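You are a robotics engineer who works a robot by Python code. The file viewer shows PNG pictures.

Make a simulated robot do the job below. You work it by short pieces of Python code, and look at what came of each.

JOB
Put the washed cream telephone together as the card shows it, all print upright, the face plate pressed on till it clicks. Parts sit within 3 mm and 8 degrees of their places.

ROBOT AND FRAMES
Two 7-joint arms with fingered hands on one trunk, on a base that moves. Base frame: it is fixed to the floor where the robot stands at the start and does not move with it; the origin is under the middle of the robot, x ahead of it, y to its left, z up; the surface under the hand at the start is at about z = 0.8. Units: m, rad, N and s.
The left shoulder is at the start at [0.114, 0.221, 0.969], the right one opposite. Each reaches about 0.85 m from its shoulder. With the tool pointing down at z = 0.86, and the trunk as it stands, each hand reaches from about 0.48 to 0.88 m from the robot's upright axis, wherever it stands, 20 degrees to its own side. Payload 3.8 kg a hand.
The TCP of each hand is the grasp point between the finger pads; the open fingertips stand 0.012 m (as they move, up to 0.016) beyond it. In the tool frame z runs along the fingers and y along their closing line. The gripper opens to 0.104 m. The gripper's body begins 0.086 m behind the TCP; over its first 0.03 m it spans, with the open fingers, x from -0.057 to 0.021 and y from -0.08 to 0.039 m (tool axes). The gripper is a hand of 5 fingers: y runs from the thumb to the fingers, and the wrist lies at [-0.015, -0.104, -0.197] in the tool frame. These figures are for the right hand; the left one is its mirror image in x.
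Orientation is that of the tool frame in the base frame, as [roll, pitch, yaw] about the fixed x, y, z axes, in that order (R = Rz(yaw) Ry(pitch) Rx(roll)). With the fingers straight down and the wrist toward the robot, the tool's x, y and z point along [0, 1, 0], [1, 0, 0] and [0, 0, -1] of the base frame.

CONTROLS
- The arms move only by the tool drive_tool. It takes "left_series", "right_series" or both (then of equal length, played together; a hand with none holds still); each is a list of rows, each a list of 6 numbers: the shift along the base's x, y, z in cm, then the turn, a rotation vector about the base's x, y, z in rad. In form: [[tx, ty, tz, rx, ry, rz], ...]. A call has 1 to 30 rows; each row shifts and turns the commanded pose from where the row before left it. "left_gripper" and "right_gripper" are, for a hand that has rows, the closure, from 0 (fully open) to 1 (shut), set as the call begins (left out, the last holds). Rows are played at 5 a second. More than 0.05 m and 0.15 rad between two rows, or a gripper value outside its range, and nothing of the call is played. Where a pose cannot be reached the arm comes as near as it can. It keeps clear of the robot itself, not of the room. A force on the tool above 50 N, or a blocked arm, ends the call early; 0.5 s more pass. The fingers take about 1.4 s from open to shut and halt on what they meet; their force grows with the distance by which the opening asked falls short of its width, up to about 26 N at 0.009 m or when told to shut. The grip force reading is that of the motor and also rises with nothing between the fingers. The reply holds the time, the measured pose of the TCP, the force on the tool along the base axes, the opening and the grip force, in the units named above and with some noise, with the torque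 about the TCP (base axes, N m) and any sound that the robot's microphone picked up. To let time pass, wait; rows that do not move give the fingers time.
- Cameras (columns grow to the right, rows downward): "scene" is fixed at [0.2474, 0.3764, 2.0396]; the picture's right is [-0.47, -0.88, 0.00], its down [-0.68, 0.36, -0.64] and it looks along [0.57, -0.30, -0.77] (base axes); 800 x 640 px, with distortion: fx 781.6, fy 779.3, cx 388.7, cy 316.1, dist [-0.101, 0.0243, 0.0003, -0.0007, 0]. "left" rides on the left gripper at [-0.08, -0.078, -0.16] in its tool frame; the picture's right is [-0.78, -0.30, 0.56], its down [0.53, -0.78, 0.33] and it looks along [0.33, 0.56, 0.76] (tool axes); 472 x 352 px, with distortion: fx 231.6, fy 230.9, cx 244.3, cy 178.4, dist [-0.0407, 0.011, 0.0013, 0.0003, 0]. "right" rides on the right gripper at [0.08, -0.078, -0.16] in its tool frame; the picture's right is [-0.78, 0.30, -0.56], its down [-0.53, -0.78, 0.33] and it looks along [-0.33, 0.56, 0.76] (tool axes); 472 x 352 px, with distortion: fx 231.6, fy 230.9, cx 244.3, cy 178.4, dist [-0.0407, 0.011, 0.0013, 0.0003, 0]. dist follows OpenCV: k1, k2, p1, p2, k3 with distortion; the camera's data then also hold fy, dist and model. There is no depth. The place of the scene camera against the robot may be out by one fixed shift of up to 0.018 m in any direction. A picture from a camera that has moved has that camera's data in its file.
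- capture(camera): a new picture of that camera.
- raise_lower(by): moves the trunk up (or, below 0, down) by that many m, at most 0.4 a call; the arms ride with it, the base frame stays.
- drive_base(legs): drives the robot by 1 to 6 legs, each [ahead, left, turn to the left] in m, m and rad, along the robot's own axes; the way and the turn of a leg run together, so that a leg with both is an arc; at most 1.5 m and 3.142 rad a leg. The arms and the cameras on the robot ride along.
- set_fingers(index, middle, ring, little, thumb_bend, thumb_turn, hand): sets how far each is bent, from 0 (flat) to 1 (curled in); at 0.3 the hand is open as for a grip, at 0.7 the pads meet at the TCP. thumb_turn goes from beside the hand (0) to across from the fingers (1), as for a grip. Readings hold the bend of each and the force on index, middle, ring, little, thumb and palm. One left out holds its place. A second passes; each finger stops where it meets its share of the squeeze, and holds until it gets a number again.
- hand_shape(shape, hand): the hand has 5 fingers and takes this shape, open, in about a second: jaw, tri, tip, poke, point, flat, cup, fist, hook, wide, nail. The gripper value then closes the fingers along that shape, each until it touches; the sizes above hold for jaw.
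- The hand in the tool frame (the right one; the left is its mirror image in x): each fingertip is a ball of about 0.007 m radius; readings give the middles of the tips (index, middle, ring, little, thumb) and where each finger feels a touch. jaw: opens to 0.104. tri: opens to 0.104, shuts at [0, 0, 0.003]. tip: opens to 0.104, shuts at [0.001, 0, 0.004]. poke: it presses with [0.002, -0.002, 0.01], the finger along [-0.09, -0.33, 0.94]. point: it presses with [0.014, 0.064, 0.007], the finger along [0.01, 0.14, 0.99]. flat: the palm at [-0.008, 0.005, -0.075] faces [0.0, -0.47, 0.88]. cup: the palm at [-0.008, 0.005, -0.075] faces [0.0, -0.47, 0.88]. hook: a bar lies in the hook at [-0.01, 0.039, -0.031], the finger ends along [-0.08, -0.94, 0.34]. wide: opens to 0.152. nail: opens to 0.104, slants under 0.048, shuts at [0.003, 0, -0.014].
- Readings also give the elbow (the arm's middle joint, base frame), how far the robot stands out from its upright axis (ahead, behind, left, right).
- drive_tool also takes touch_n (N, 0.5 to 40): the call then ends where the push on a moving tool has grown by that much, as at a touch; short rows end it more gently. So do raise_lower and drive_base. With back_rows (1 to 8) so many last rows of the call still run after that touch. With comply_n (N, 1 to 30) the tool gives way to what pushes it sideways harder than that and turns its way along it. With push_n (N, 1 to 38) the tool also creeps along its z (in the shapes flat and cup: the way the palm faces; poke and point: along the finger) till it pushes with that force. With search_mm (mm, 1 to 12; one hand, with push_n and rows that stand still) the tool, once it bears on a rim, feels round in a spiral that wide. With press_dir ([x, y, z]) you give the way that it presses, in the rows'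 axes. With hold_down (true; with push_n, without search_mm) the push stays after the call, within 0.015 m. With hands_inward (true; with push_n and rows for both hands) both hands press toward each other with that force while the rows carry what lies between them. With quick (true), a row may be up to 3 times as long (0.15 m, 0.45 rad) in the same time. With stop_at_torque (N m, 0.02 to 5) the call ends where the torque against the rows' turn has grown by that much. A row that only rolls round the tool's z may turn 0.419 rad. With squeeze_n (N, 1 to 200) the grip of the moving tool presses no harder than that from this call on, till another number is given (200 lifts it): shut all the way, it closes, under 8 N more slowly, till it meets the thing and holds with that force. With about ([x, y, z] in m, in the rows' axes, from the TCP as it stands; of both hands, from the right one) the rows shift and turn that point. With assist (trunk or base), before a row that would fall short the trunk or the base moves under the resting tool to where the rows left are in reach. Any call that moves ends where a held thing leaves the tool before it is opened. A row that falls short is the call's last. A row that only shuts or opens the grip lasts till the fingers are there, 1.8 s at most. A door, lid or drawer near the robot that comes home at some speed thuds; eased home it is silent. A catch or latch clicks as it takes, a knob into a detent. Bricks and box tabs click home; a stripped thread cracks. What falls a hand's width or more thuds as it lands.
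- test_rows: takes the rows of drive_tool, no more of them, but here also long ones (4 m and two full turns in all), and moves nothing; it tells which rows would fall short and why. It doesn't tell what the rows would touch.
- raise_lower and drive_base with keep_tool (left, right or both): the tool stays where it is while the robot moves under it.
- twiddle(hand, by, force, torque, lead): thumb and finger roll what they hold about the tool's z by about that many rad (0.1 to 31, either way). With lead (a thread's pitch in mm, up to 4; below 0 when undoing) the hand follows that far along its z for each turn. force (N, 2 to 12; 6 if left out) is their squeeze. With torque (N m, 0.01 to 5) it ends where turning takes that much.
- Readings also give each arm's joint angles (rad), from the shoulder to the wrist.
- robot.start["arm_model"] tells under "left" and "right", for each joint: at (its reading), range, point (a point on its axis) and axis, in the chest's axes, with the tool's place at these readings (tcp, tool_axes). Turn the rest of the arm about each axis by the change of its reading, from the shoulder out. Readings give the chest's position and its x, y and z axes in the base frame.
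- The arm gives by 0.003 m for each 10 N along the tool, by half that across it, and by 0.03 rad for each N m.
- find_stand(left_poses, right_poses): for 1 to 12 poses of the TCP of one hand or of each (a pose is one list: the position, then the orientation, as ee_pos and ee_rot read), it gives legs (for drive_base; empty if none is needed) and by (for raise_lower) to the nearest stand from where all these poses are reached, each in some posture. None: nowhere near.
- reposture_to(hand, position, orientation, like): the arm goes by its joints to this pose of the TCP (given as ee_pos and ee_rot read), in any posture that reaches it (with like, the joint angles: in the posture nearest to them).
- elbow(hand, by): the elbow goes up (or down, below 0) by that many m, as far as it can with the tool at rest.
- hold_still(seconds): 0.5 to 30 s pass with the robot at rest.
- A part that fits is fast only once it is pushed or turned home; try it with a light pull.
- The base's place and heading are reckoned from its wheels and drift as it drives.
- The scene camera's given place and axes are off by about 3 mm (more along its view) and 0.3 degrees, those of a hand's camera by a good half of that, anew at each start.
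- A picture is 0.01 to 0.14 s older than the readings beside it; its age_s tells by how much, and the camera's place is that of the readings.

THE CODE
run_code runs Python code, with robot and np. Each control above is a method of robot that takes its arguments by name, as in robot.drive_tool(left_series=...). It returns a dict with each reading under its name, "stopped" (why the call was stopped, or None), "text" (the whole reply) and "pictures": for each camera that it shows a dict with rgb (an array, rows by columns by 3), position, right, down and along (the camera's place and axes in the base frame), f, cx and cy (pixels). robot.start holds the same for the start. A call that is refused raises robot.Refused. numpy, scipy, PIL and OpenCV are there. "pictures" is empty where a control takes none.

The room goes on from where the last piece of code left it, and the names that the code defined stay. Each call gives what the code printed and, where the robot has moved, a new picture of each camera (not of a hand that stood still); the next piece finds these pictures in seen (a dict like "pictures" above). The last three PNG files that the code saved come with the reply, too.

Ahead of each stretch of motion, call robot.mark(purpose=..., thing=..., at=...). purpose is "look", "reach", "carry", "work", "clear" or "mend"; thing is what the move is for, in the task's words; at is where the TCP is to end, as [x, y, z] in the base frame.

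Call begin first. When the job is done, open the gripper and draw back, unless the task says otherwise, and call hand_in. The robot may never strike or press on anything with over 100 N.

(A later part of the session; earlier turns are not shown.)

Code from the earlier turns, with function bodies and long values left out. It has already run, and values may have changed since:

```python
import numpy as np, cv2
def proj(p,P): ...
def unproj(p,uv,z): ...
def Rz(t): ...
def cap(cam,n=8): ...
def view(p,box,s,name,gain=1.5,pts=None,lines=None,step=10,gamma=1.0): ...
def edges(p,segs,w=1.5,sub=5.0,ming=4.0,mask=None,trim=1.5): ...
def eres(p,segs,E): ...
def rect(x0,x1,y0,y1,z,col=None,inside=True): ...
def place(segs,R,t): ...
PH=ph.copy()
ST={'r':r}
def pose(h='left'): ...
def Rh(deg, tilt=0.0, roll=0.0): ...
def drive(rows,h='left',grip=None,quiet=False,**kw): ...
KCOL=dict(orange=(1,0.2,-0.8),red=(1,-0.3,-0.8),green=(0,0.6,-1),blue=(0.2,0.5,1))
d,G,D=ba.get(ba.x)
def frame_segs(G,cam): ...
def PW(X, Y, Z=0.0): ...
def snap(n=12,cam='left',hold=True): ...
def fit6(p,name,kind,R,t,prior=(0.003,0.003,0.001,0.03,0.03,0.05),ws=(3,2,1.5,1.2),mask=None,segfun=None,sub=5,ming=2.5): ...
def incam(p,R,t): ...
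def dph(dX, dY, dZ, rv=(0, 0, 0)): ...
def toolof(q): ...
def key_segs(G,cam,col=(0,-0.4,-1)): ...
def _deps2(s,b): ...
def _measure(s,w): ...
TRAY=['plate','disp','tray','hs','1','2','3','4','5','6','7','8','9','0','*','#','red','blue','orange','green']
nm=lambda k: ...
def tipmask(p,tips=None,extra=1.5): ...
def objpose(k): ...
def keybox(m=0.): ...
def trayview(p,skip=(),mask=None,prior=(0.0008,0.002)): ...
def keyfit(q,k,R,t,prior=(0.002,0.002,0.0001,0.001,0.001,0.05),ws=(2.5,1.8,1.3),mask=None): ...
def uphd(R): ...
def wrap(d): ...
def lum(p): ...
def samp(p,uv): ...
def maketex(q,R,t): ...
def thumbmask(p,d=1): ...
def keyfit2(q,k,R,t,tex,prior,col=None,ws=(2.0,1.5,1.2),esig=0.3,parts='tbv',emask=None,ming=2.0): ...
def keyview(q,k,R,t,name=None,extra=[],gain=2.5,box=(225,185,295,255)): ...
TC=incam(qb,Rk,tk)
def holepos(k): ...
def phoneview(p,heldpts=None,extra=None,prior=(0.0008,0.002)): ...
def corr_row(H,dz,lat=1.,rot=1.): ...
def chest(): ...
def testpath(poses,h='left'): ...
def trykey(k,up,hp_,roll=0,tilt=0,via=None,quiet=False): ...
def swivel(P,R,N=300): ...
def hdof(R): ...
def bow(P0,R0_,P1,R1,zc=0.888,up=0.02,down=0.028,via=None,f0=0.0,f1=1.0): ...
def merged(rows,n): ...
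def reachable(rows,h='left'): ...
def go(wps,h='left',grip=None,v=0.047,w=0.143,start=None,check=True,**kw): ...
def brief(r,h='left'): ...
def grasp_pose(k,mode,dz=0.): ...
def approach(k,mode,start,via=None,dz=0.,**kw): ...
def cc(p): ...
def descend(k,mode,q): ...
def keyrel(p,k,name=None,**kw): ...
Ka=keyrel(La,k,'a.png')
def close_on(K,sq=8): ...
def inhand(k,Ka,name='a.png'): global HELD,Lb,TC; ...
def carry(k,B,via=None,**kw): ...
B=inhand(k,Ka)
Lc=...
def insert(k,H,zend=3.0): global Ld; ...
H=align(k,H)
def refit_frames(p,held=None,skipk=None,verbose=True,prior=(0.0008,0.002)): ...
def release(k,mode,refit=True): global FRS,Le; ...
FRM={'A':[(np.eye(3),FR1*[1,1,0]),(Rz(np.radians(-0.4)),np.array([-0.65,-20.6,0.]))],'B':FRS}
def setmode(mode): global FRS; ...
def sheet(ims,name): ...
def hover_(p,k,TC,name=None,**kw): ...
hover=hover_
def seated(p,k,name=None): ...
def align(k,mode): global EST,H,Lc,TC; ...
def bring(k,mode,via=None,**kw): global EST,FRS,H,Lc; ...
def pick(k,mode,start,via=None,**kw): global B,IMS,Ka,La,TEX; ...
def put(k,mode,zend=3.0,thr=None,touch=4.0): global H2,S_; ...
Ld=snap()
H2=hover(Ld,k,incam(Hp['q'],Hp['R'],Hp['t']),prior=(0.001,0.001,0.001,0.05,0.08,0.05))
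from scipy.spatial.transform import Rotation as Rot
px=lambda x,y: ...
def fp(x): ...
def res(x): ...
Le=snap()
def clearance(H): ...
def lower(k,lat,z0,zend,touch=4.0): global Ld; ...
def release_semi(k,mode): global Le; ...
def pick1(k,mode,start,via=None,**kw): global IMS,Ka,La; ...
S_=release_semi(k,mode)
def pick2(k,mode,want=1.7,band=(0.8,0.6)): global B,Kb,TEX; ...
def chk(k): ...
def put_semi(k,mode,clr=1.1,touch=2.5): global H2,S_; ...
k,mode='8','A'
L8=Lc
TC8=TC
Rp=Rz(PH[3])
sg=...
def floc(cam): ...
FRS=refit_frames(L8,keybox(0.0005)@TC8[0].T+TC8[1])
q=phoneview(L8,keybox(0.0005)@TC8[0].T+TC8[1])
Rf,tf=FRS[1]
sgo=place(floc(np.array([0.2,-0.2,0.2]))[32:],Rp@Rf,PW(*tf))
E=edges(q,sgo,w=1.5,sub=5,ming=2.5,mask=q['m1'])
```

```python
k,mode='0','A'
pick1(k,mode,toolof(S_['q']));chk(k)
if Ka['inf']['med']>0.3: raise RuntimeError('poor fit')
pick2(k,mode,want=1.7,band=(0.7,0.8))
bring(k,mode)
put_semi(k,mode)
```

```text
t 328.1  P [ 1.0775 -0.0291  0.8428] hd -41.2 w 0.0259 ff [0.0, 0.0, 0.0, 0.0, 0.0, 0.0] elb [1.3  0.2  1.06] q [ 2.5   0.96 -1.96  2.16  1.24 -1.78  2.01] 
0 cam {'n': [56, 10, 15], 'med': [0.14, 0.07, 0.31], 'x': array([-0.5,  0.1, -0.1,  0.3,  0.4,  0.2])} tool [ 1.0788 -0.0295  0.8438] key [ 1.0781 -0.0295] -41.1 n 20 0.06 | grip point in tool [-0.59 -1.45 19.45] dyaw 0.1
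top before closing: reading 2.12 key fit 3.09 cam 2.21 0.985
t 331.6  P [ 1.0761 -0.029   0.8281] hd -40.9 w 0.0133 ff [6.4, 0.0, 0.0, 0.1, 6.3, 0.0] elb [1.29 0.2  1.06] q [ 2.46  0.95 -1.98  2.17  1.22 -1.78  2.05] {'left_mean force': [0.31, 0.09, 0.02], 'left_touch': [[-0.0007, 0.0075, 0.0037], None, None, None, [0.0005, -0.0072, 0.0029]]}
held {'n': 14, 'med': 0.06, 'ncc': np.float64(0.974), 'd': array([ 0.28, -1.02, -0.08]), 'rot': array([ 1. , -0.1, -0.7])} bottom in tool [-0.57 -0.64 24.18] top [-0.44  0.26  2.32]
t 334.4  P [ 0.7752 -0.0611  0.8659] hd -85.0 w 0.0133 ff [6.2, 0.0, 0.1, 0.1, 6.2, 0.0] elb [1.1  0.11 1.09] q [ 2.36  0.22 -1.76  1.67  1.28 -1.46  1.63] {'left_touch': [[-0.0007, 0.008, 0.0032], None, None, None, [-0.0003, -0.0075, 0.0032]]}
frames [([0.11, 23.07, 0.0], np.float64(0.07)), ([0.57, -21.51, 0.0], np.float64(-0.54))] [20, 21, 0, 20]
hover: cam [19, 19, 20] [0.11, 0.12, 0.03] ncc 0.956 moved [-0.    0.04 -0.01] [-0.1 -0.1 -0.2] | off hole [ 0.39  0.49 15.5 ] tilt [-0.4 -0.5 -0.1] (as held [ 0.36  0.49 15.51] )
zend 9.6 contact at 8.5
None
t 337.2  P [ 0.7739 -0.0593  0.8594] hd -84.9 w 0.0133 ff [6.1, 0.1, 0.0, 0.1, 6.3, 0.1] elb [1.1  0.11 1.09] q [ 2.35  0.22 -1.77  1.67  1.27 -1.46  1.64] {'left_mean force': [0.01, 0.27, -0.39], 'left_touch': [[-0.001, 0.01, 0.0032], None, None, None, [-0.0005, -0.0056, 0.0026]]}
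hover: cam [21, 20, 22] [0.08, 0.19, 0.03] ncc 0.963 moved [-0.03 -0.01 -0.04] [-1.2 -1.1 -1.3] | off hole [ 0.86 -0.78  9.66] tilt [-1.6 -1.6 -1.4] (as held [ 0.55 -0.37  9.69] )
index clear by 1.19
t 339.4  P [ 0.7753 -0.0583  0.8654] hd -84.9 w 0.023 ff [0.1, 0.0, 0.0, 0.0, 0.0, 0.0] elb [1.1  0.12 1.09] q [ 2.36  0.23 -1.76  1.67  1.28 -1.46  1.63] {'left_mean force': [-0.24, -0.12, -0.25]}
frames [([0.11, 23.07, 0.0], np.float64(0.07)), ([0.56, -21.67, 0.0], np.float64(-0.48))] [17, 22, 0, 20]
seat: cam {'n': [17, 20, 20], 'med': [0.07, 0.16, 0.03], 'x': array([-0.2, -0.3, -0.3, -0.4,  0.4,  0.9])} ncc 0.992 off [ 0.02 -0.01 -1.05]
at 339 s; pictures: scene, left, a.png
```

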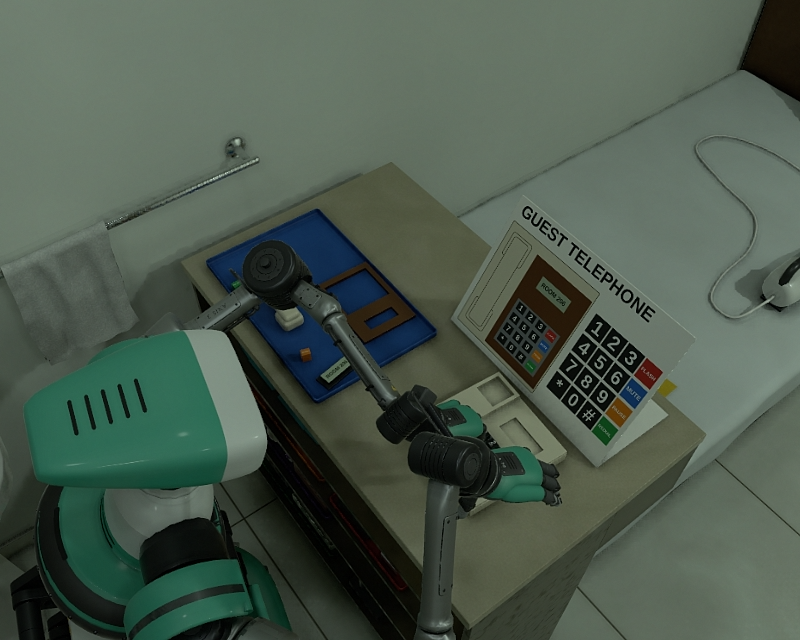

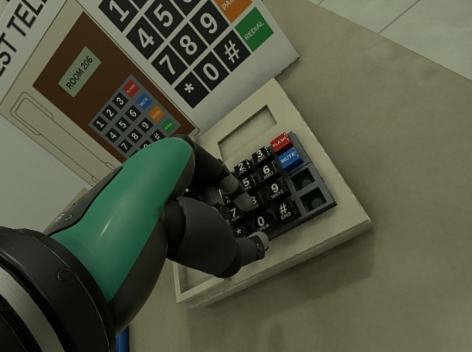

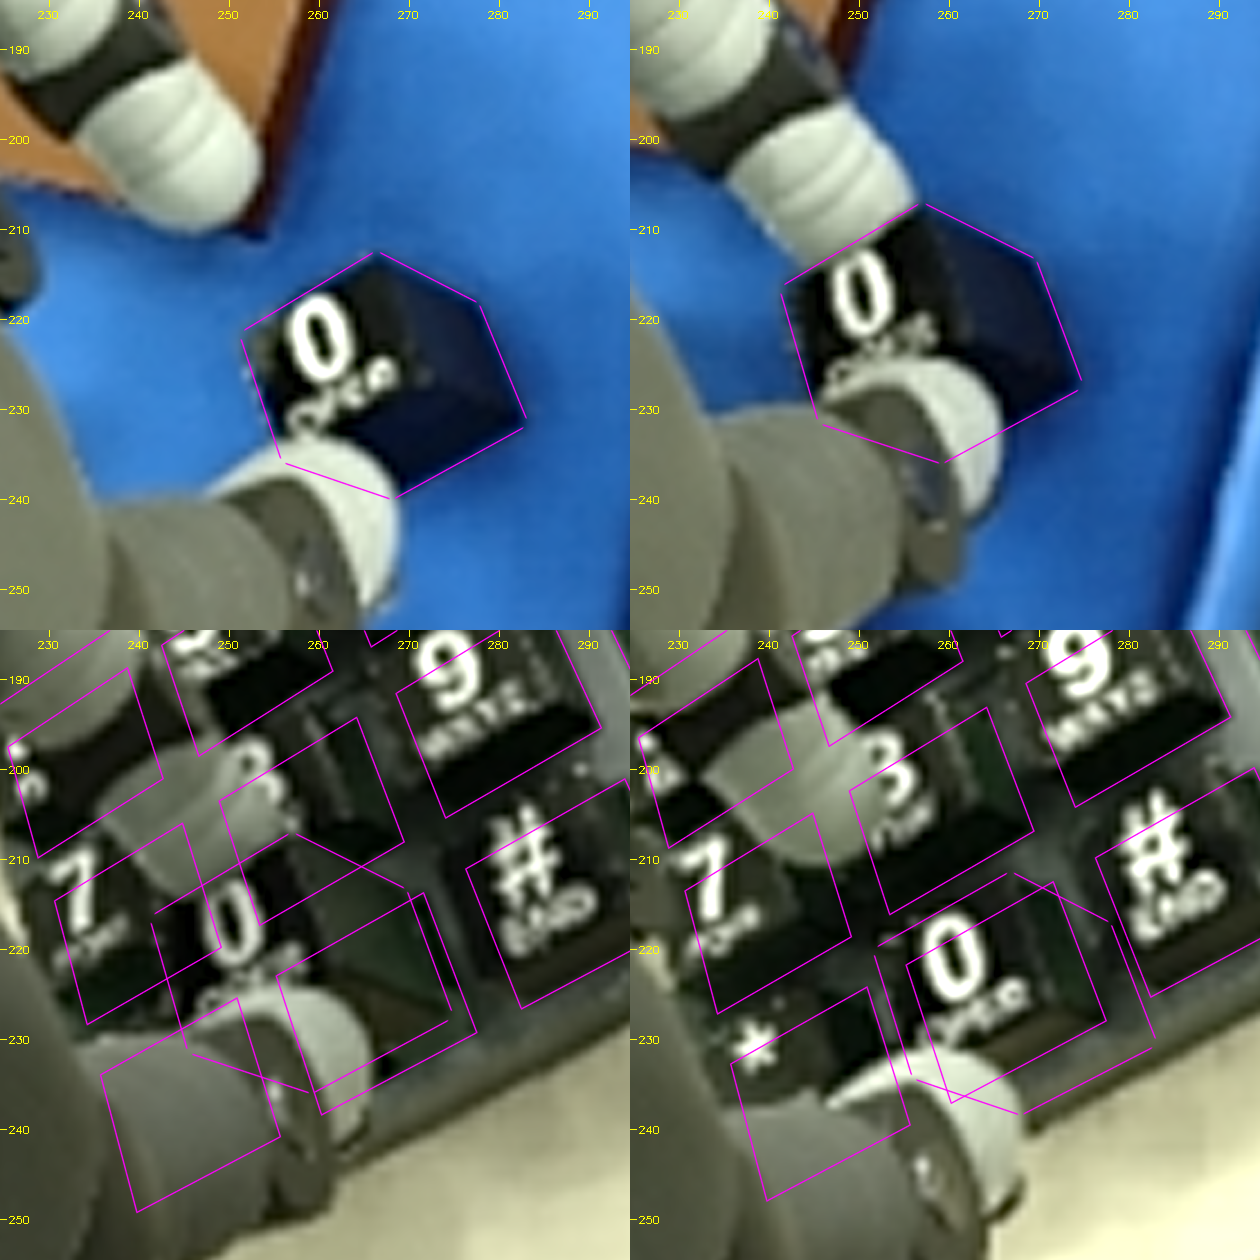

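```python
FRM['A']=refit_frames(Le,skipk='0');setmode('A')
def bring1(k,mode,via=None,**kw):
    global Lc,H,FRS,EST
    r=carry(k,B,via=via,**kw)
    if r['stopped']: raise RuntimeError(r['stopped'])
    Lc=snap();setmode(mode)
    H=hover(Lc,k,TC);EST=[H['e'].copy()]
def outer(q):
    for j in (0,1):
        Rf,tf=FRS[j];sgo=place(floc(np.array([0.2,-0.2,0.2]))[32:],Rp@Rf,PW(*tf));E=edges(q,sgo,w=1.5,sub=5,ming=2.5,mask=q['m1'])
        for i in ((1,) if j==0 else (0,1)): print('frame',j,'edge',i,eres(q,sgo,[e for e in E if e[0]==i]).round(2))
k,mode='orange','A'
pick1(k,mode,toolof(S_['q']));chk(k)
if Ka['inf']['med']>0.3: raise RuntimeError('poor fit')
pick2(k,mode,want=1.7,band=(0.7,0.8))
bring1(k,mode);outer(H['q']);sheet(IMS+[H['im']],'a.png')
```

```text
frames [([0.11, 23.07, 0.0], np.float64(0.07)), ([0.56, -21.67, 0.0], np.float64(-0.48))] [17, 22, 0, 20]
t 343.5  P [1.1281 0.079  0.8434] hd -188.9 w 0.0253 ff [0.0, 0.0, 0.0, 0.0, 0.0, 0.1] elb [1.38 0.34 0.98] q [ 2.1   1.59 -1.54  2.03  2.3  -1.47 -1.18] 
orange cam {'n': [22, 0, 3], 'med': [0.11, None, 0.99], 'x': array([ 0.1, -0.1, -0.2,  0.2, -0. ,  0.1])} tool [1.1283 0.0791 0.8441] key [1.1289 0.0784] 171.6 n 20 0.09 | grip point in tool [ 0.59 -1.78 19.66] dyaw 0.4
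top before closing: reading 1.43 key fit 0.54 cam 1.06 0.935
t 347.1  P [1.1295 0.0781 0.8278] hd -188.4 w 0.0098 ff [7.4, 0.1, 0.0, 0.1, 7.5, 0.0] elb [1.38 0.34 0.98] q [ 2.07  1.61 -1.55  2.04  2.28 -1.44 -1.2 ] {'left_mean force': [0.55, -0.21, 0.17], 'left_touch': [[0.0, 0.0083, 0.0034], None, None, None, [0.0, -0.0079, 0.0026]]}
held {'n': 15, 'med': 0.26, 'ncc': np.float64(0.905), 'd': array([ 0.02, -0.41, -0.07]), 'rot': array([-0.9, -0.3,  0. ])} bottom in tool [-0.06 -1.69 23.75] top [ 0.11 -0.33  1.9 ]
t 348.4 STOP stopped in row 4 (left hand): the held thing left the tool; the commanded pose is now the  P [1.1252 0.0756 0.8693] hd -187.1 w 0.0 ff [0.0, 0.0, 0.0, 0.0, 0.1, 0.0] elb [1.38 0.33 0.98] q [ 2.09  1.57 -1.46  2.02  2.31 -1.49 -1.1 ] 
Traceback (most recent call last):
  File "code89", line 16, in <module>
    bring1(k,mode);outer(H['q']);sheet(IMS+[H['im']],'a.png')
    ~~~~~~^^^^^^^^
  File "code89", line 5, in bring1
    if r['stopped']: raise RuntimeError(r['stopped'])
                     ^^^^^^^^^^^^^^^^^^^^^^^^^^^^^^^^
RuntimeError: stopped in row 4 (left hand): the held thing left the tool; the commanded pose is now the measured one
at 348 s; pictures: scene, left, a.png
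```

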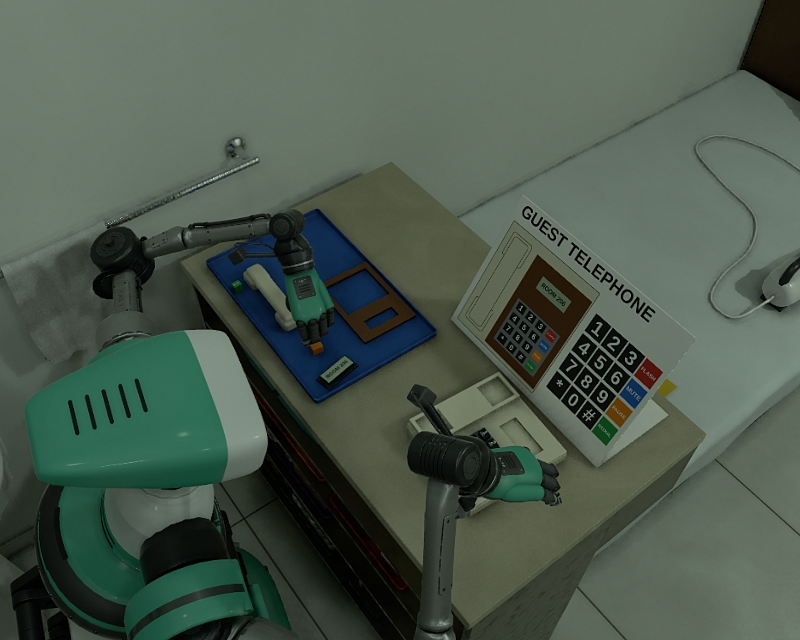

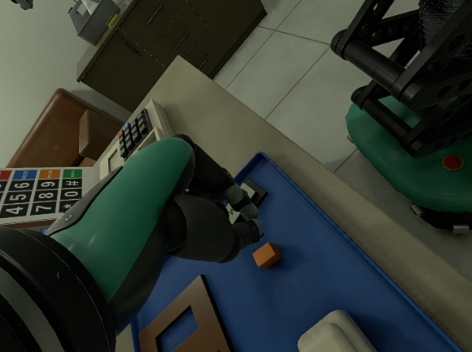

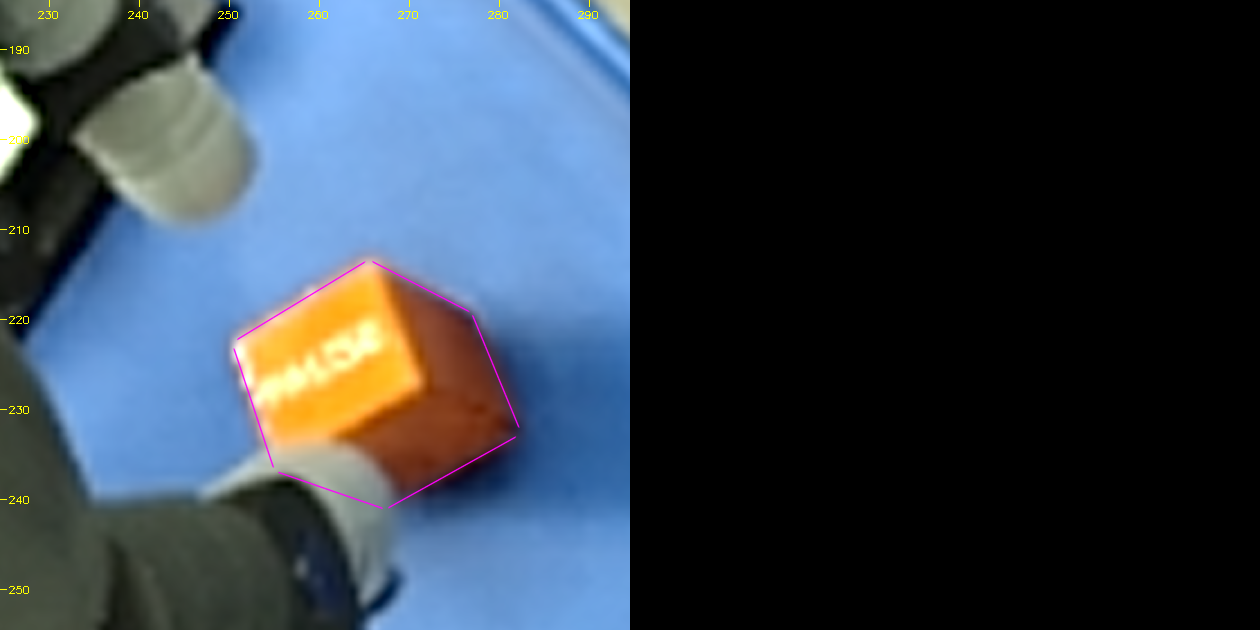

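```python
Lf=snap(n=16,hold=False)
if 'orange' not in TRAY: TRAY.append('orange')
_=view(Lf,(240,228,296,284),16,'a.png',gain=3.0)
ps=cap('scene',24)
_=view(ps,(296,328,340,368),20,'b.png',gain=3.0)
print(pose(),ST['r']['text'][:700])
```

```text
(array([1.1252, 0.0756, 0.8693]), array([[-0.1229, -0.9913, -0.0477],
       [-0.9924,  0.1229,  0.0019],
       [ 0.004 ,  0.0476, -0.9989]])) time: 348.4
left_ee_pos: [1.1252, 0.0756, 0.8693]
left_ee_rot: [3.094, -0.004, -1.694]
left_wrist_force: [1.0, -0.2, 0.1]
left_ft_torque: [-0.03, -0.01, -0.03]
left_gripper_width: 0.0
left_grip_force: 1.9
left_shape: tip
left_bend: [0.69, 0.93, 0.95, 0.96, 0.7, 1.0]
left_finger forces: [0.0, 0.0, 0.0, 0.0, 0.1, 0.0]
left_fingertips: [[-0.0011, 0.0073, 0.0039], [0.0085, -0.0033, -0.0472], [0.0243, -0.0069, -0.0559], [0.0359, -0.008, -0.0623], [0.0, -0.0067, 0.0023]]
left_joint angles: [2.094, 1.569, -1.457, 2.019, 2.311, -1.494, -1.098]
left_elbow: [1.3782, 0.3323, 0.9818]
right_ee_pos: [0.5995, 0.0003, 1.0758]
right_ee_rot: [3.142, -0.002, -0.082]
right_wrist_force: [-0.5, -0.6, 0.9]
right_f
at 348 s; pictures: a.png, b.png
```

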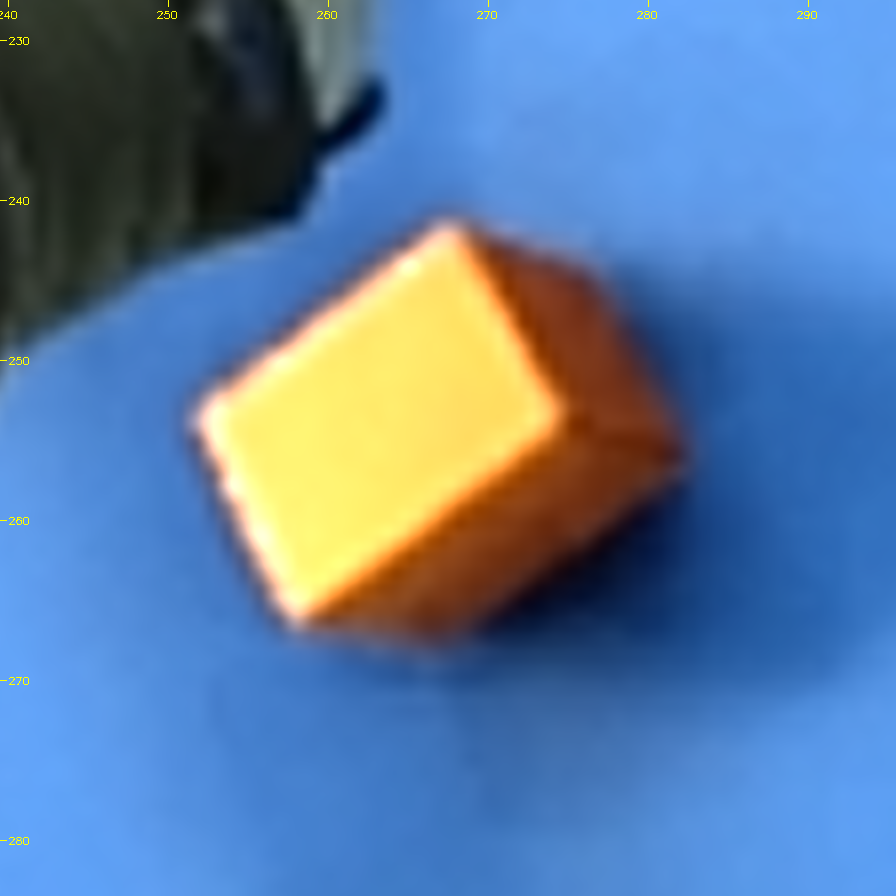

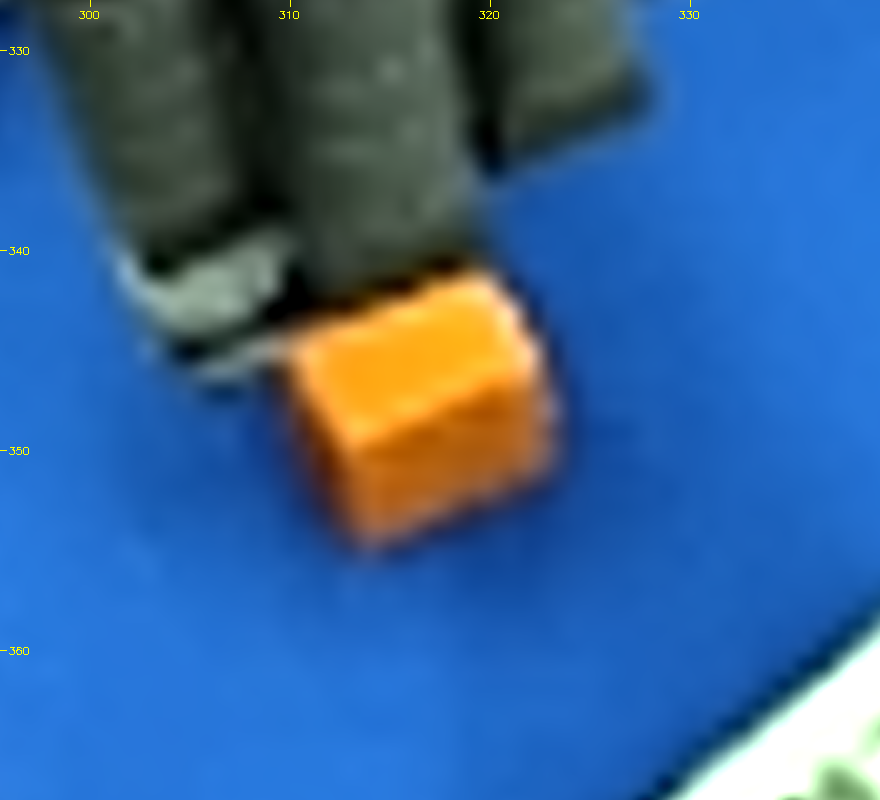

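```python
qf=trayview(Lf,skip=['orange'],prior=(0.0005,0.0013));print(qf['inf'])
px=lambda x,y:np.array([240+(x+0.5)/16-0.5,228+(y+0.5)/16-0.5])
top=[px(452,222),px(570,408),px(295,630),px(192,412)];bot=[px(598,270),px(692,458),px(445,648)]
for h in (0.015,0.0177,0.0219):
    T=np.array([unproj(qf,u,G['zf']+h) for u in top]).reshape(4,3);Bm=np.array([unproj(qf,u,G['zf']) for u in bot]).reshape(3,3)
    print(h,[round(np.linalg.norm(T[i]-T[(i+1)%4])*1000,1) for i in range(4)],((T[:3]-Bm)[:,:2]*1000).round(1).tolist(),T.mean(0),np.degrees(np.arctan2(*(T[0]-T[1]+T[3]-T[2])[1::-1])))
```

```text
{'n': [29, 0, 3], 'med': [0.09, None, 0.52], 'x': array([ 0.1, -0.2,  0.2, -0.6, -0.3,  0.4])}
0.015 [np.float64(14.0), np.float64(22.8), np.float64(15.4), np.float64(21.8)] [[-1.8, -1.6], [-1.3, 0.1], [-0.9, -1.7]] [1.1348 0.0517 0.8195] -176.10093476610797
0.0177 [np.float64(13.8), np.float64(22.5), np.float64(15.2), np.float64(21.5)] [[-0.6, -0.5], [-0.3, 1.2], [0.1, -0.3]] [1.136  0.0529 0.8222] -176.100934766108
0.0219 [np.float64(13.6), np.float64(22.0), np.float64(14.9), np.float64(21.1)] [[1.3, 1.2], [1.3, 2.9], [1.7, 1.8]] [1.1377 0.0548 0.8264] -176.10093476610797
at 348 s; pictures: none, as the robot has not moved
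```

```python
def lie_segs(R,t,p): # box lying: local x = 21.9 long, y = 15, z = 17.7 high
    return place(key_segs(dict(G,ka=G['kh']/2,kh=2*G['ka']),R.T@(p['position']-t),KCOL.get('orange')),R,t)
print(KCOL)
RL,tL,inf=fit6(qf,'orange','key',Rz(np.radians(-176.1-90)),np.array([1.136,0.0529,G['zf']]),prior=(0.002,0.002,0.0001,0.001,0.001,0.08),ws=(2.5,1.8,1.3),segfun=lie_segs,sub=2.5,ming=2.0)
print(tL,uphd(RL),inf)
_=view(qf,(240,228,296,284),14,'a.png',gain=3.0,lines=[proj(qf,np.array([e[0],e[1]])) for e in lie_segs(RL,tL,qf)])
R_=Rh(-176,0,30);print('z axis for roll +30',R_[:,2],'x axis at roll 0',Rh(-176)[:,0])
```

```text
{'orange': (1, 0.2, -0.8), 'red': (1, -0.3, -0.8), 'green': (0, 0.6, -1), 'blue': (0.2, 0.5, 1)}
[1.136  0.0525 0.8045] -178.46335097021006 {'n': 22, 'med': 0.11, 'x': array([ 0.    , -0.0004,  0.    ,  0.    , -0.0001, -0.0412]), 'sd': array([0.0001, 0.0001, 0.0001, 0.001 , 0.001 , 0.0178])}
z axis for roll +30 [ 0.0349 -0.4988 -0.866 ] x axis at roll 0 [ 0.0698 -0.9976  0.    ]
at 348 s; pictures: a.png
```

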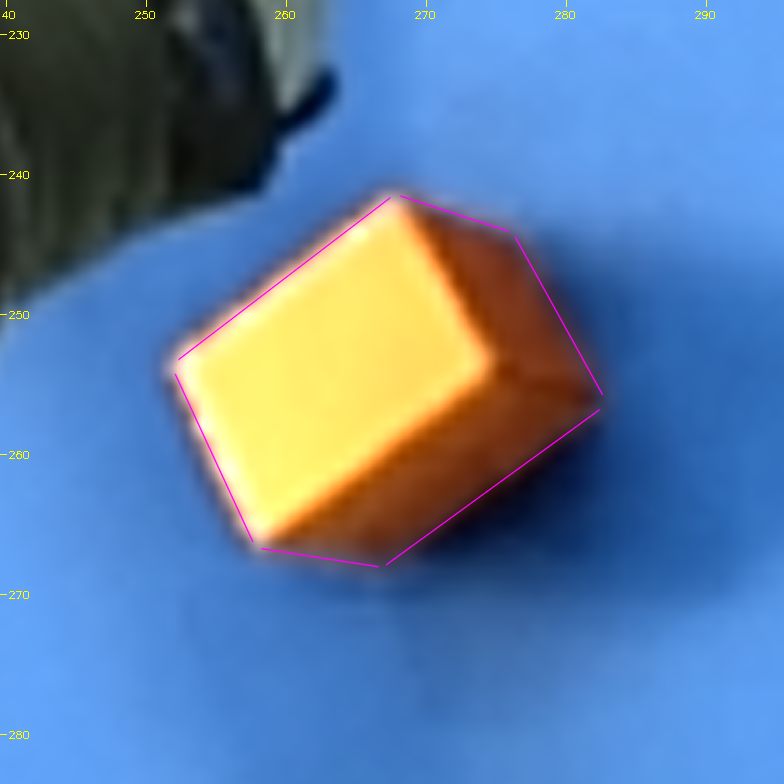

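```python
hL=uphd(RL);dtop=np.array([np.cos(np.radians(hL+90)),np.sin(np.radians(hL+90)),0])
BALL=np.array([-0.0005,-0.0005,0.0033])
pin=tL+dtop*0.002+[0,0,0.0112]
def rowsof(poses,start=None):
    P,R=start or pose();out=[]
    for Pn,Rn in poses:
        out.append([float(v) for v in np.r_[(Pn-P)*100,Rot.from_matrix(Rn@R.T).as_rotvec()]]);P,R=Pn,Rn
    return out
def tp(poses): 
    t=robot.test_rows(left_series=rowsof(poses))['text'];return t.split('\nleft fingertips')[0]
print([ (j['range']) for j in robot.start['arm_model']['left']['joints']] if 'joints' in robot.start['arm_model']['left'] else robot.start['arm_model']['left'])
for r0 in (-35,):
  Rg=Rh(hL,0,r0);Pg=pin-Rg@BALL
  base=[(Pg-Rg[:,2]*0.025,Rg),(Pg,Rg),(Pg+[0,0,0.015],Rg)]
  print(tp(base)[:600])
  for xy,h2,r2 in [((1.136,0.05),hL,45),((1.14,0.02),hL,45),((1.085,-0.05),hL,48),((1.085,-0.05),-150,48),((1.085,-0.05),-120,48),((0.97,-0.05),-150,50),((0.97,-0.05),-110,50)]:
    ps_=list(base)
    for f in np.linspace(0,1,7)[1:]:
        R_=Rh(hL+(h2-hL)*f,0,r0+(r2-r0)*f);ps_.append((np.r_[pin[:2]+f*(np.array(xy)-pin[:2]),pin[2]+0.02]-R_@BALL,R_))
    ps_.append((ps_[-1][0]-[0,0,0.018],R_))
    print(xy,h2,r2,tp(ps_)[:420].replace('\n',' | '));print()
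```

```text
{'at': [2.14658, 0.78505, -0.85539, 1.82108, 1.33989, -2.0101, 0.87092], 'range': [[-1.15192, 2.96706], [-0.40143, 2.56563], [-2.56563, 2.56563], [0.03491, 2.51327], [-2.86234, 2.86234], [-2.00713, 2.00713], [-3.00197, 3.00197]], 'point': [[0.0396, 0.1521, 0.0001], [0.0396, 0.2211, 0.0001], [0.0915, 0.283, 0.0339], [0.2154, 0.4117, 0.1375], [0.2268, 0.3554, 0.2302], [0.2135, 0.201, 0.3906], [0.2605, 0.201, 0.362]], 'axis': [[0.0, -1.0, 0.0], [-0.5448, 0.0, 0.8386], [-0.5931, -0.7069, -0.3853], [0.8, -0.464, -0.3804], [0.0596, 0.6923, -0.7192], [-0.398, -0.6442, -0.6531], [-0.8539, -0.0001, 0.5205]], 'slides': [False, False, False, False, False, False, False], 'tcp': [0.3834, 0.1861, 0.2458], 'tool_axes': [[-0.0002, 1.0, 0.0], [0.9295, 0.0002, 0.3687], [0.3687, 0.0001, -0.9295]]}
every row is in reach
(1.136, 0.05) -178.46335097021006 45 every row is in reach

(1.14, 0.02) -178.46335097021006 45 every row is in reach

(1.085, -0.05) -178.46335097021006 48 every row is in reach

(1.085, -0.05) -150 48 every row is in reach

(1.085, -0.05) -120 48 every row is in reach

(0.97, -0.05) -150 50 every row is in reach

(0.97, -0.05) -110 50 every row is in reach
at 348 s; pictures: scene
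```

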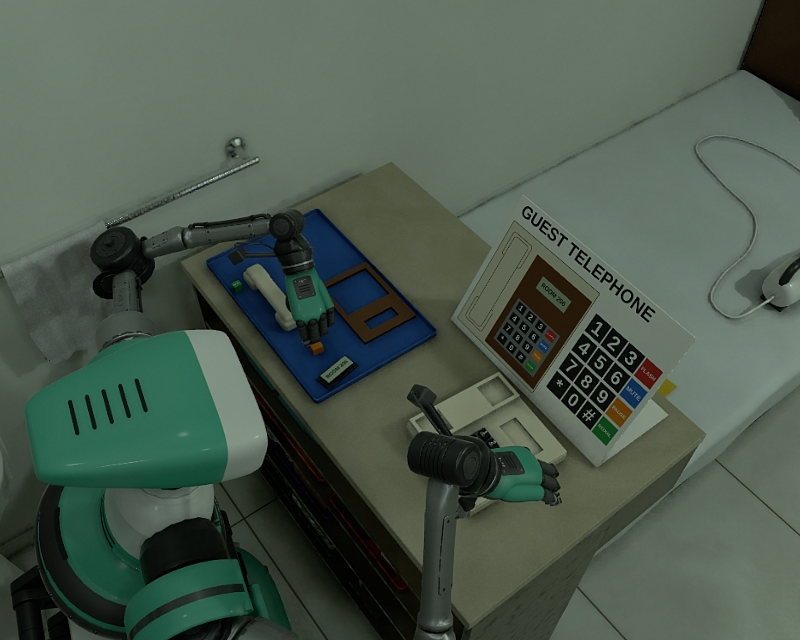

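```python
Rg=Rh(hL,0,-35);Pg=pin-Rg@BALL
robot.mark(purpose='mend',thing='PAUSE key',at=[float(v) for v in Pg])
go([(Pg+[0,0,0.024],Rg),(Pg+[0,0,0.018],Rg)],grip=0.75,start=toolof(qf))
La=snap();qa=trayview(La,skip=['orange'],prior=(0.0007,0.0015));print(qa['inf'])
RL2,tL2,inf=fit6(qa,'orange','key',RL,tL,prior=(0.002,0.002,0.0001,0.001,0.001,0.03),ws=(2.5,1.8,1.3),segfun=lie_segs,sub=2.5,ming=2.0);print(tL2,uphd(RL2),inf,toolof(qa)[0],Pg)
_=view(qa,(220,180,310,270),11,'a.png',gain=2.5,lines=[proj(qa,np.array([e[0],e[1]])) for e in lie_segs(RL2,tL2,qa)])
ps=cap('scene',12);_=view(ps,(280,270,400,390),9,'b.png',gain=2.5)
```

```text
t 350.6  P [1.1346 0.047  0.8365] hd -178.6 w 0.0263 ff [0.1, 0.0, 0.0, 0.0, 0.0, 0.0] elb [1.34 0.24 0.98] q [ 2.02  1.23 -1.62  1.54  2.44 -1.77 -0.84] 
{'n': [20, 0, 7], 'med': [0.07, None, 0.9], 'x': array([ 0.4, -0.5, -0.6, -0.3, -0.6,  0.1])}
[1.1357 0.0528 0.8045] -178.10492760480503 {'n': 13, 'med': 0.05, 'x': array([-0.0003,  0.0003, -0.    ,  0.    , -0.    ,  0.0063]), 'sd': array([0.0001, 0.0001, 0.0001, 0.001 , 0.001 , 0.0168])} [1.1349 0.0475 0.8372] [1.1357 0.0482 0.8181]
at 351 s; pictures: scene, left, a.png, b.png
```

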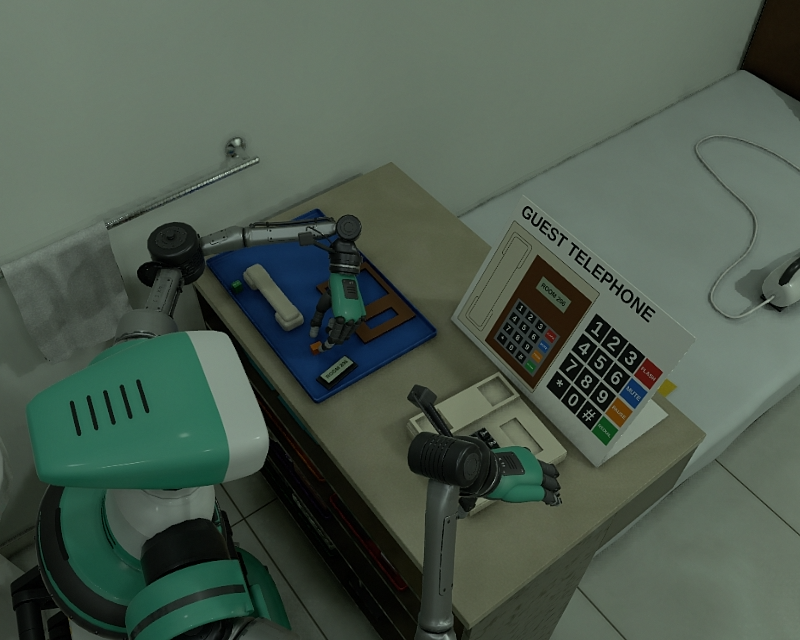

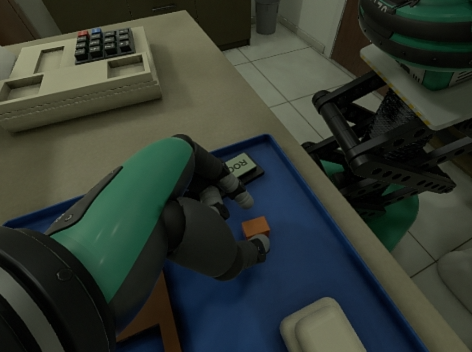

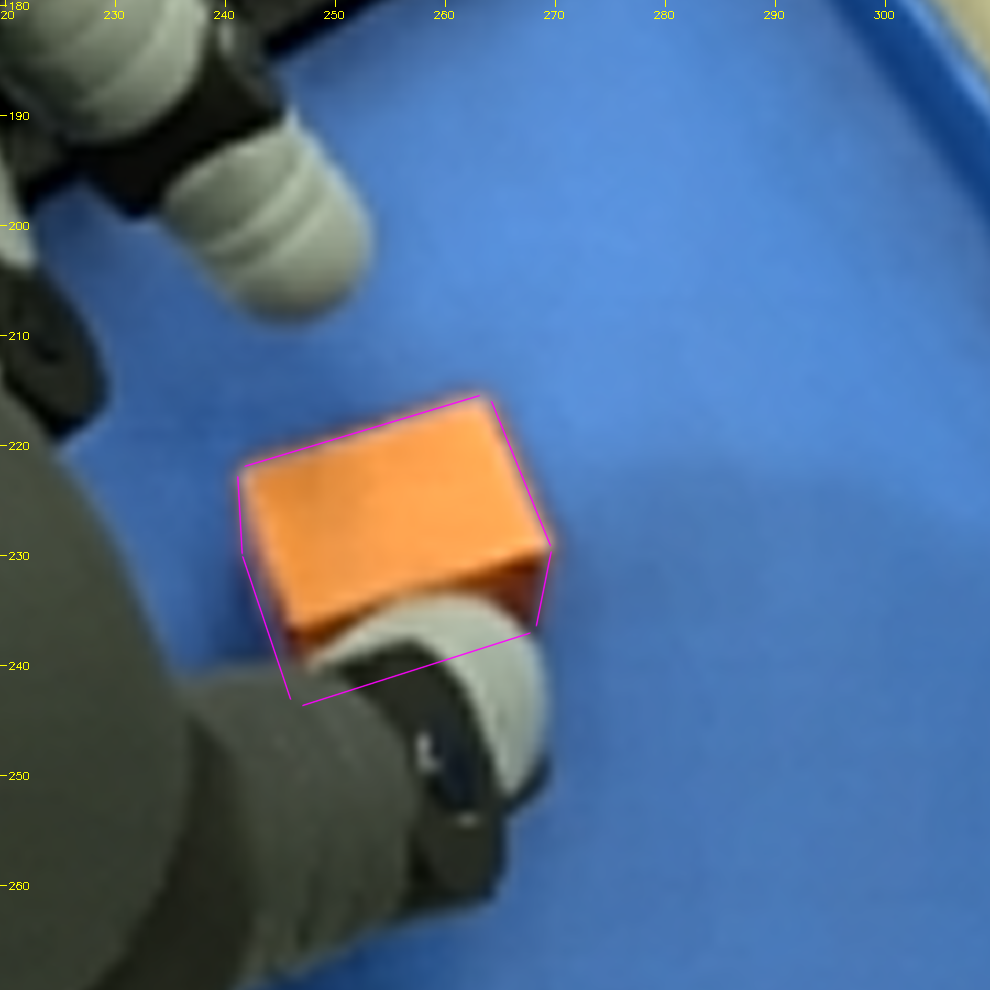

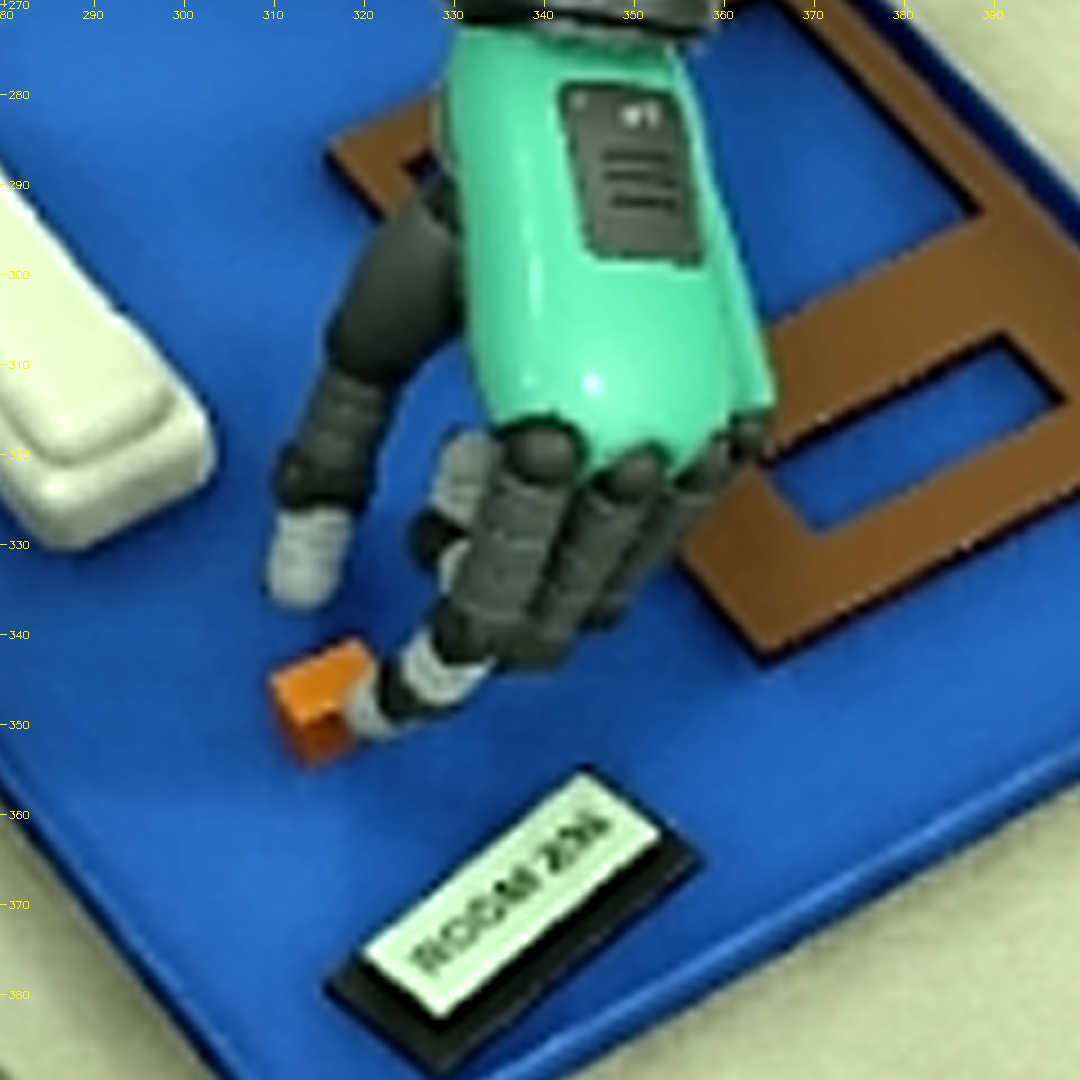

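```python
pin=tL2+dtop*0.002+[0,0,0.0115];Pg=pin-Rg@BALL
r=go([(Pg+[0,0,0.009],Rg),(Pg,Rg)],start=toolof(qa),v=0.006,check=False,touch_n=4.0)
if not r['stopped']:
    drive([[0]*6]*2,grip=1.0,squeeze_n=8,quiet=True)
Lb=snap();brief(ST['r']);qb=trayview(Lb,skip=['orange'],prior=(0.0007,0.0015))
RL3,tL3,inf=fit6(qb,'orange','key',RL2,tL2,prior=(0.002,0.002,0.0002,0.02,0.02,0.03),ws=(2.5,1.8,1.3),segfun=lie_segs,sub=2.5,ming=2.0);Pb,Rb=toolof(qb);print(tL3,uphd(RL3),inf,Pb,Pg)
_=view(qb,(220,180,310,270),11,'a.png',gain=2.5,lines=[proj(qb,np.array([e[0],e[1]])) for e in lie_segs(RL3,tL3,qb)])
```

```text
t 352.3  P [1.1366 0.0465 0.8182] hd -178.6 w 0.0263 ff [0.0, 0.0, 0.0, 0.0, 0.1, 0.1] elb [1.34 0.24 0.97] q [ 1.99  1.23 -1.62  1.54  2.42 -1.74 -0.88] 
t 354.5  P [1.1365 0.0465 0.8184] hd -178.6 w 0.0107 ff [7.6, 0.0, 0.0, 0.0, 7.4, 0.0] elb [1.34 0.24 0.97] q [ 1.99  1.23 -1.62  1.54  2.42 -1.74 -0.88] {'left_mean force': [0.05, -0.25, -0.18], 'left_touch': [[-0.001, 0.0066, 0.0038], None, None, None, [0.0001, -0.0074, 0.003]]}
[1.1375 0.0533 0.8045] -178.66404630431242 {'n': 9, 'med': 0.08, 'x': array([ 0.0018,  0.0005, -0.    ,  0.0031, -0.0059, -0.0097]), 'sd': array([0.0003, 0.0003, 0.0002, 0.0182, 0.0176, 0.0231])} [1.136  0.0487 0.8188] [1.1353 0.0485 0.8184]
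at 355 s; pictures: scene, left, a.png
```

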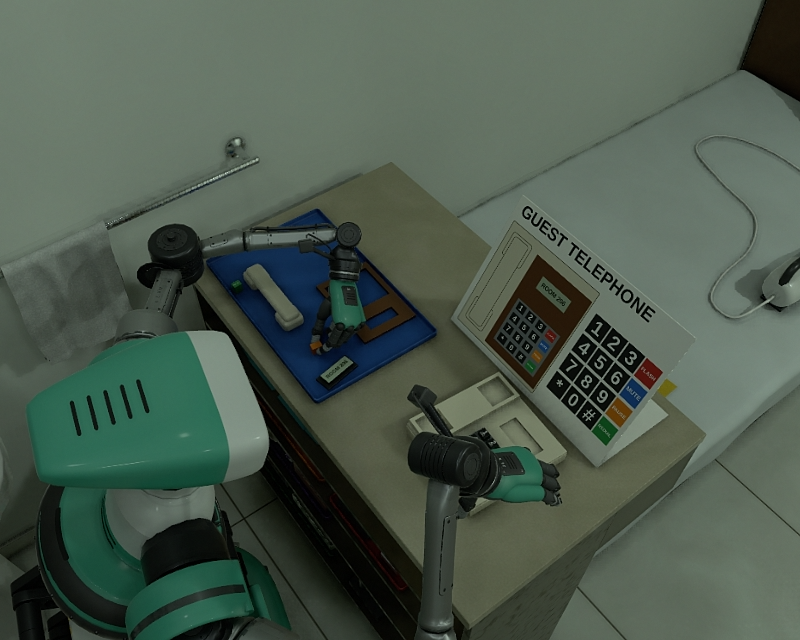

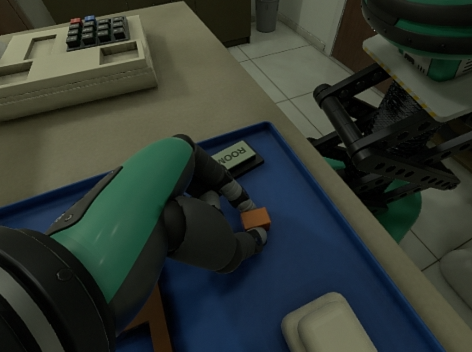

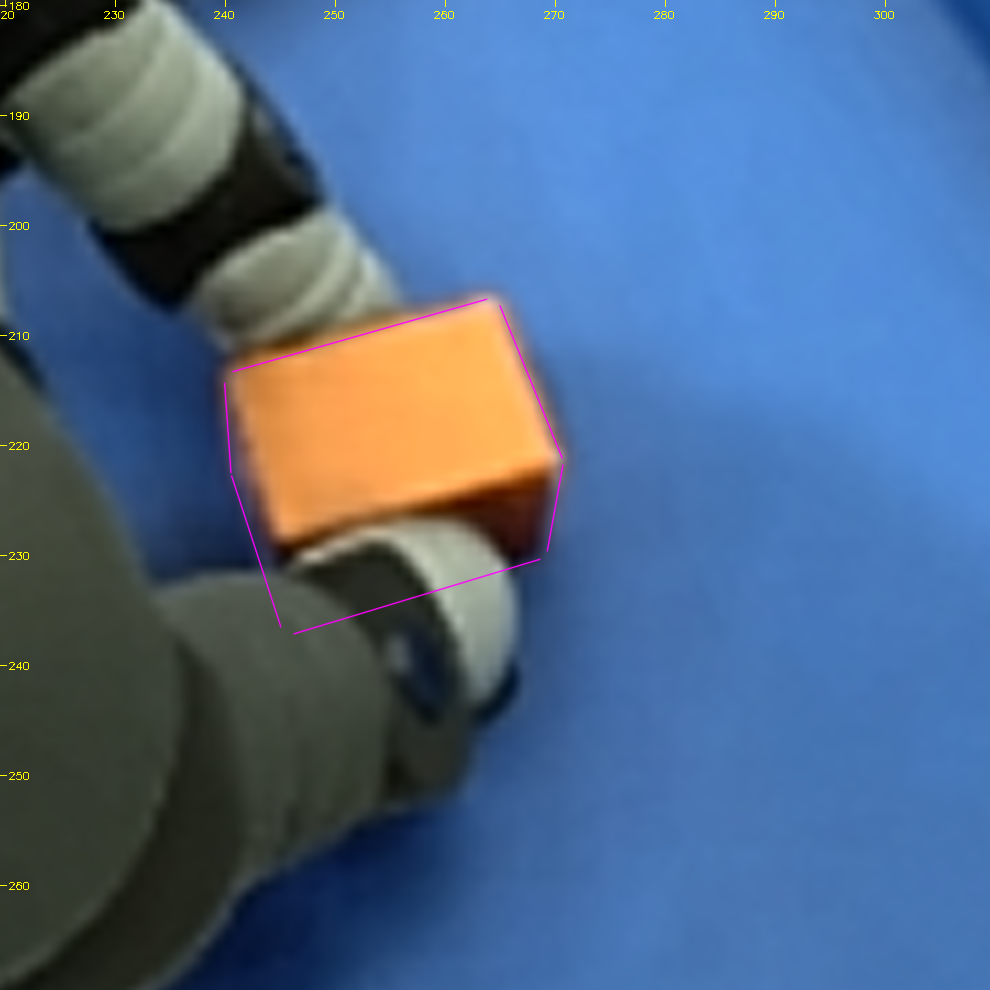

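```python
c0=tL3+[0,0,G['ka']];ct=Rb.T@(c0-Pb);RKt=Rb.T@RL3
wps=[(Pb+[0,0,0.010],Rb)]
for f in np.linspace(0,1,13)[1:]:
    R_=Rh(hL,0,-35+82*f);c=np.r_[c0[:2]+f*np.array([0.002,-0.008]),G['zf']+0.019+0.006*np.sin(np.pi*f)-0.001*f];wps.append((c-R_@ct,R_))
robot.mark(purpose='mend',thing='PAUSE key',at=[float(v) for v in wps[-1][0]-[0,0,0.006]])
r=go(wps,start=(Pb,Rb),w=0.12)
Lc=snap();brief(ST['r']);qc=trayview(Lc,skip=['orange'],prior=(0.0007,0.0015));Pc,Rc_=toolof(qc);print(qc['inf'],Pc,Pc+Rc_@ct,G['zf'])
ps=cap('scene',12);_=view(ps,(270,290,370,390),9,'b.png',gain=2.5)
```

```text
t 358.2  P [1.1379 0.0483 0.8255] hd -178.3 w 0.0107 ff [7.2, 0.1, 0.1, 0.1, 7.3, 0.0] elb [1.36 0.49 0.96] q [ 2.07  2.13 -1.66  2.51  1.95 -0.7  -1.54] {'left_touch': [[-0.0015, 0.0059, 0.0041], None, None, None, [-0.0005, -0.0089, 0.0042]]}
t 358.7  P [1.1379 0.0483 0.8255] hd -178.3 w 0.0103 ff [7.2, 0.0, 0.0, 0.1, 7.1, 0.0] elb [1.36 0.49 0.96] q [ 2.07  2.13 -1.66  2.51  1.95 -0.7  -1.54] {'left_mean force': [0.48, 0.15, -0.53], 'left_touch': [[-0.001, 0.0071, 0.0041], None, None, None, [0.0003, -0.008, 0.0035]]}
{'n': [38, 0, 16], 'med': [0.18, None, 0.15], 'x': array([-0.5, -0.8, -0.3, -1.3, -0.6, -0.1])} [1.1368 0.0496 0.8264] [1.1385 0.0449 0.8211] 0.8044688301809557
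at 359 s; pictures: scene, left, b.png
```

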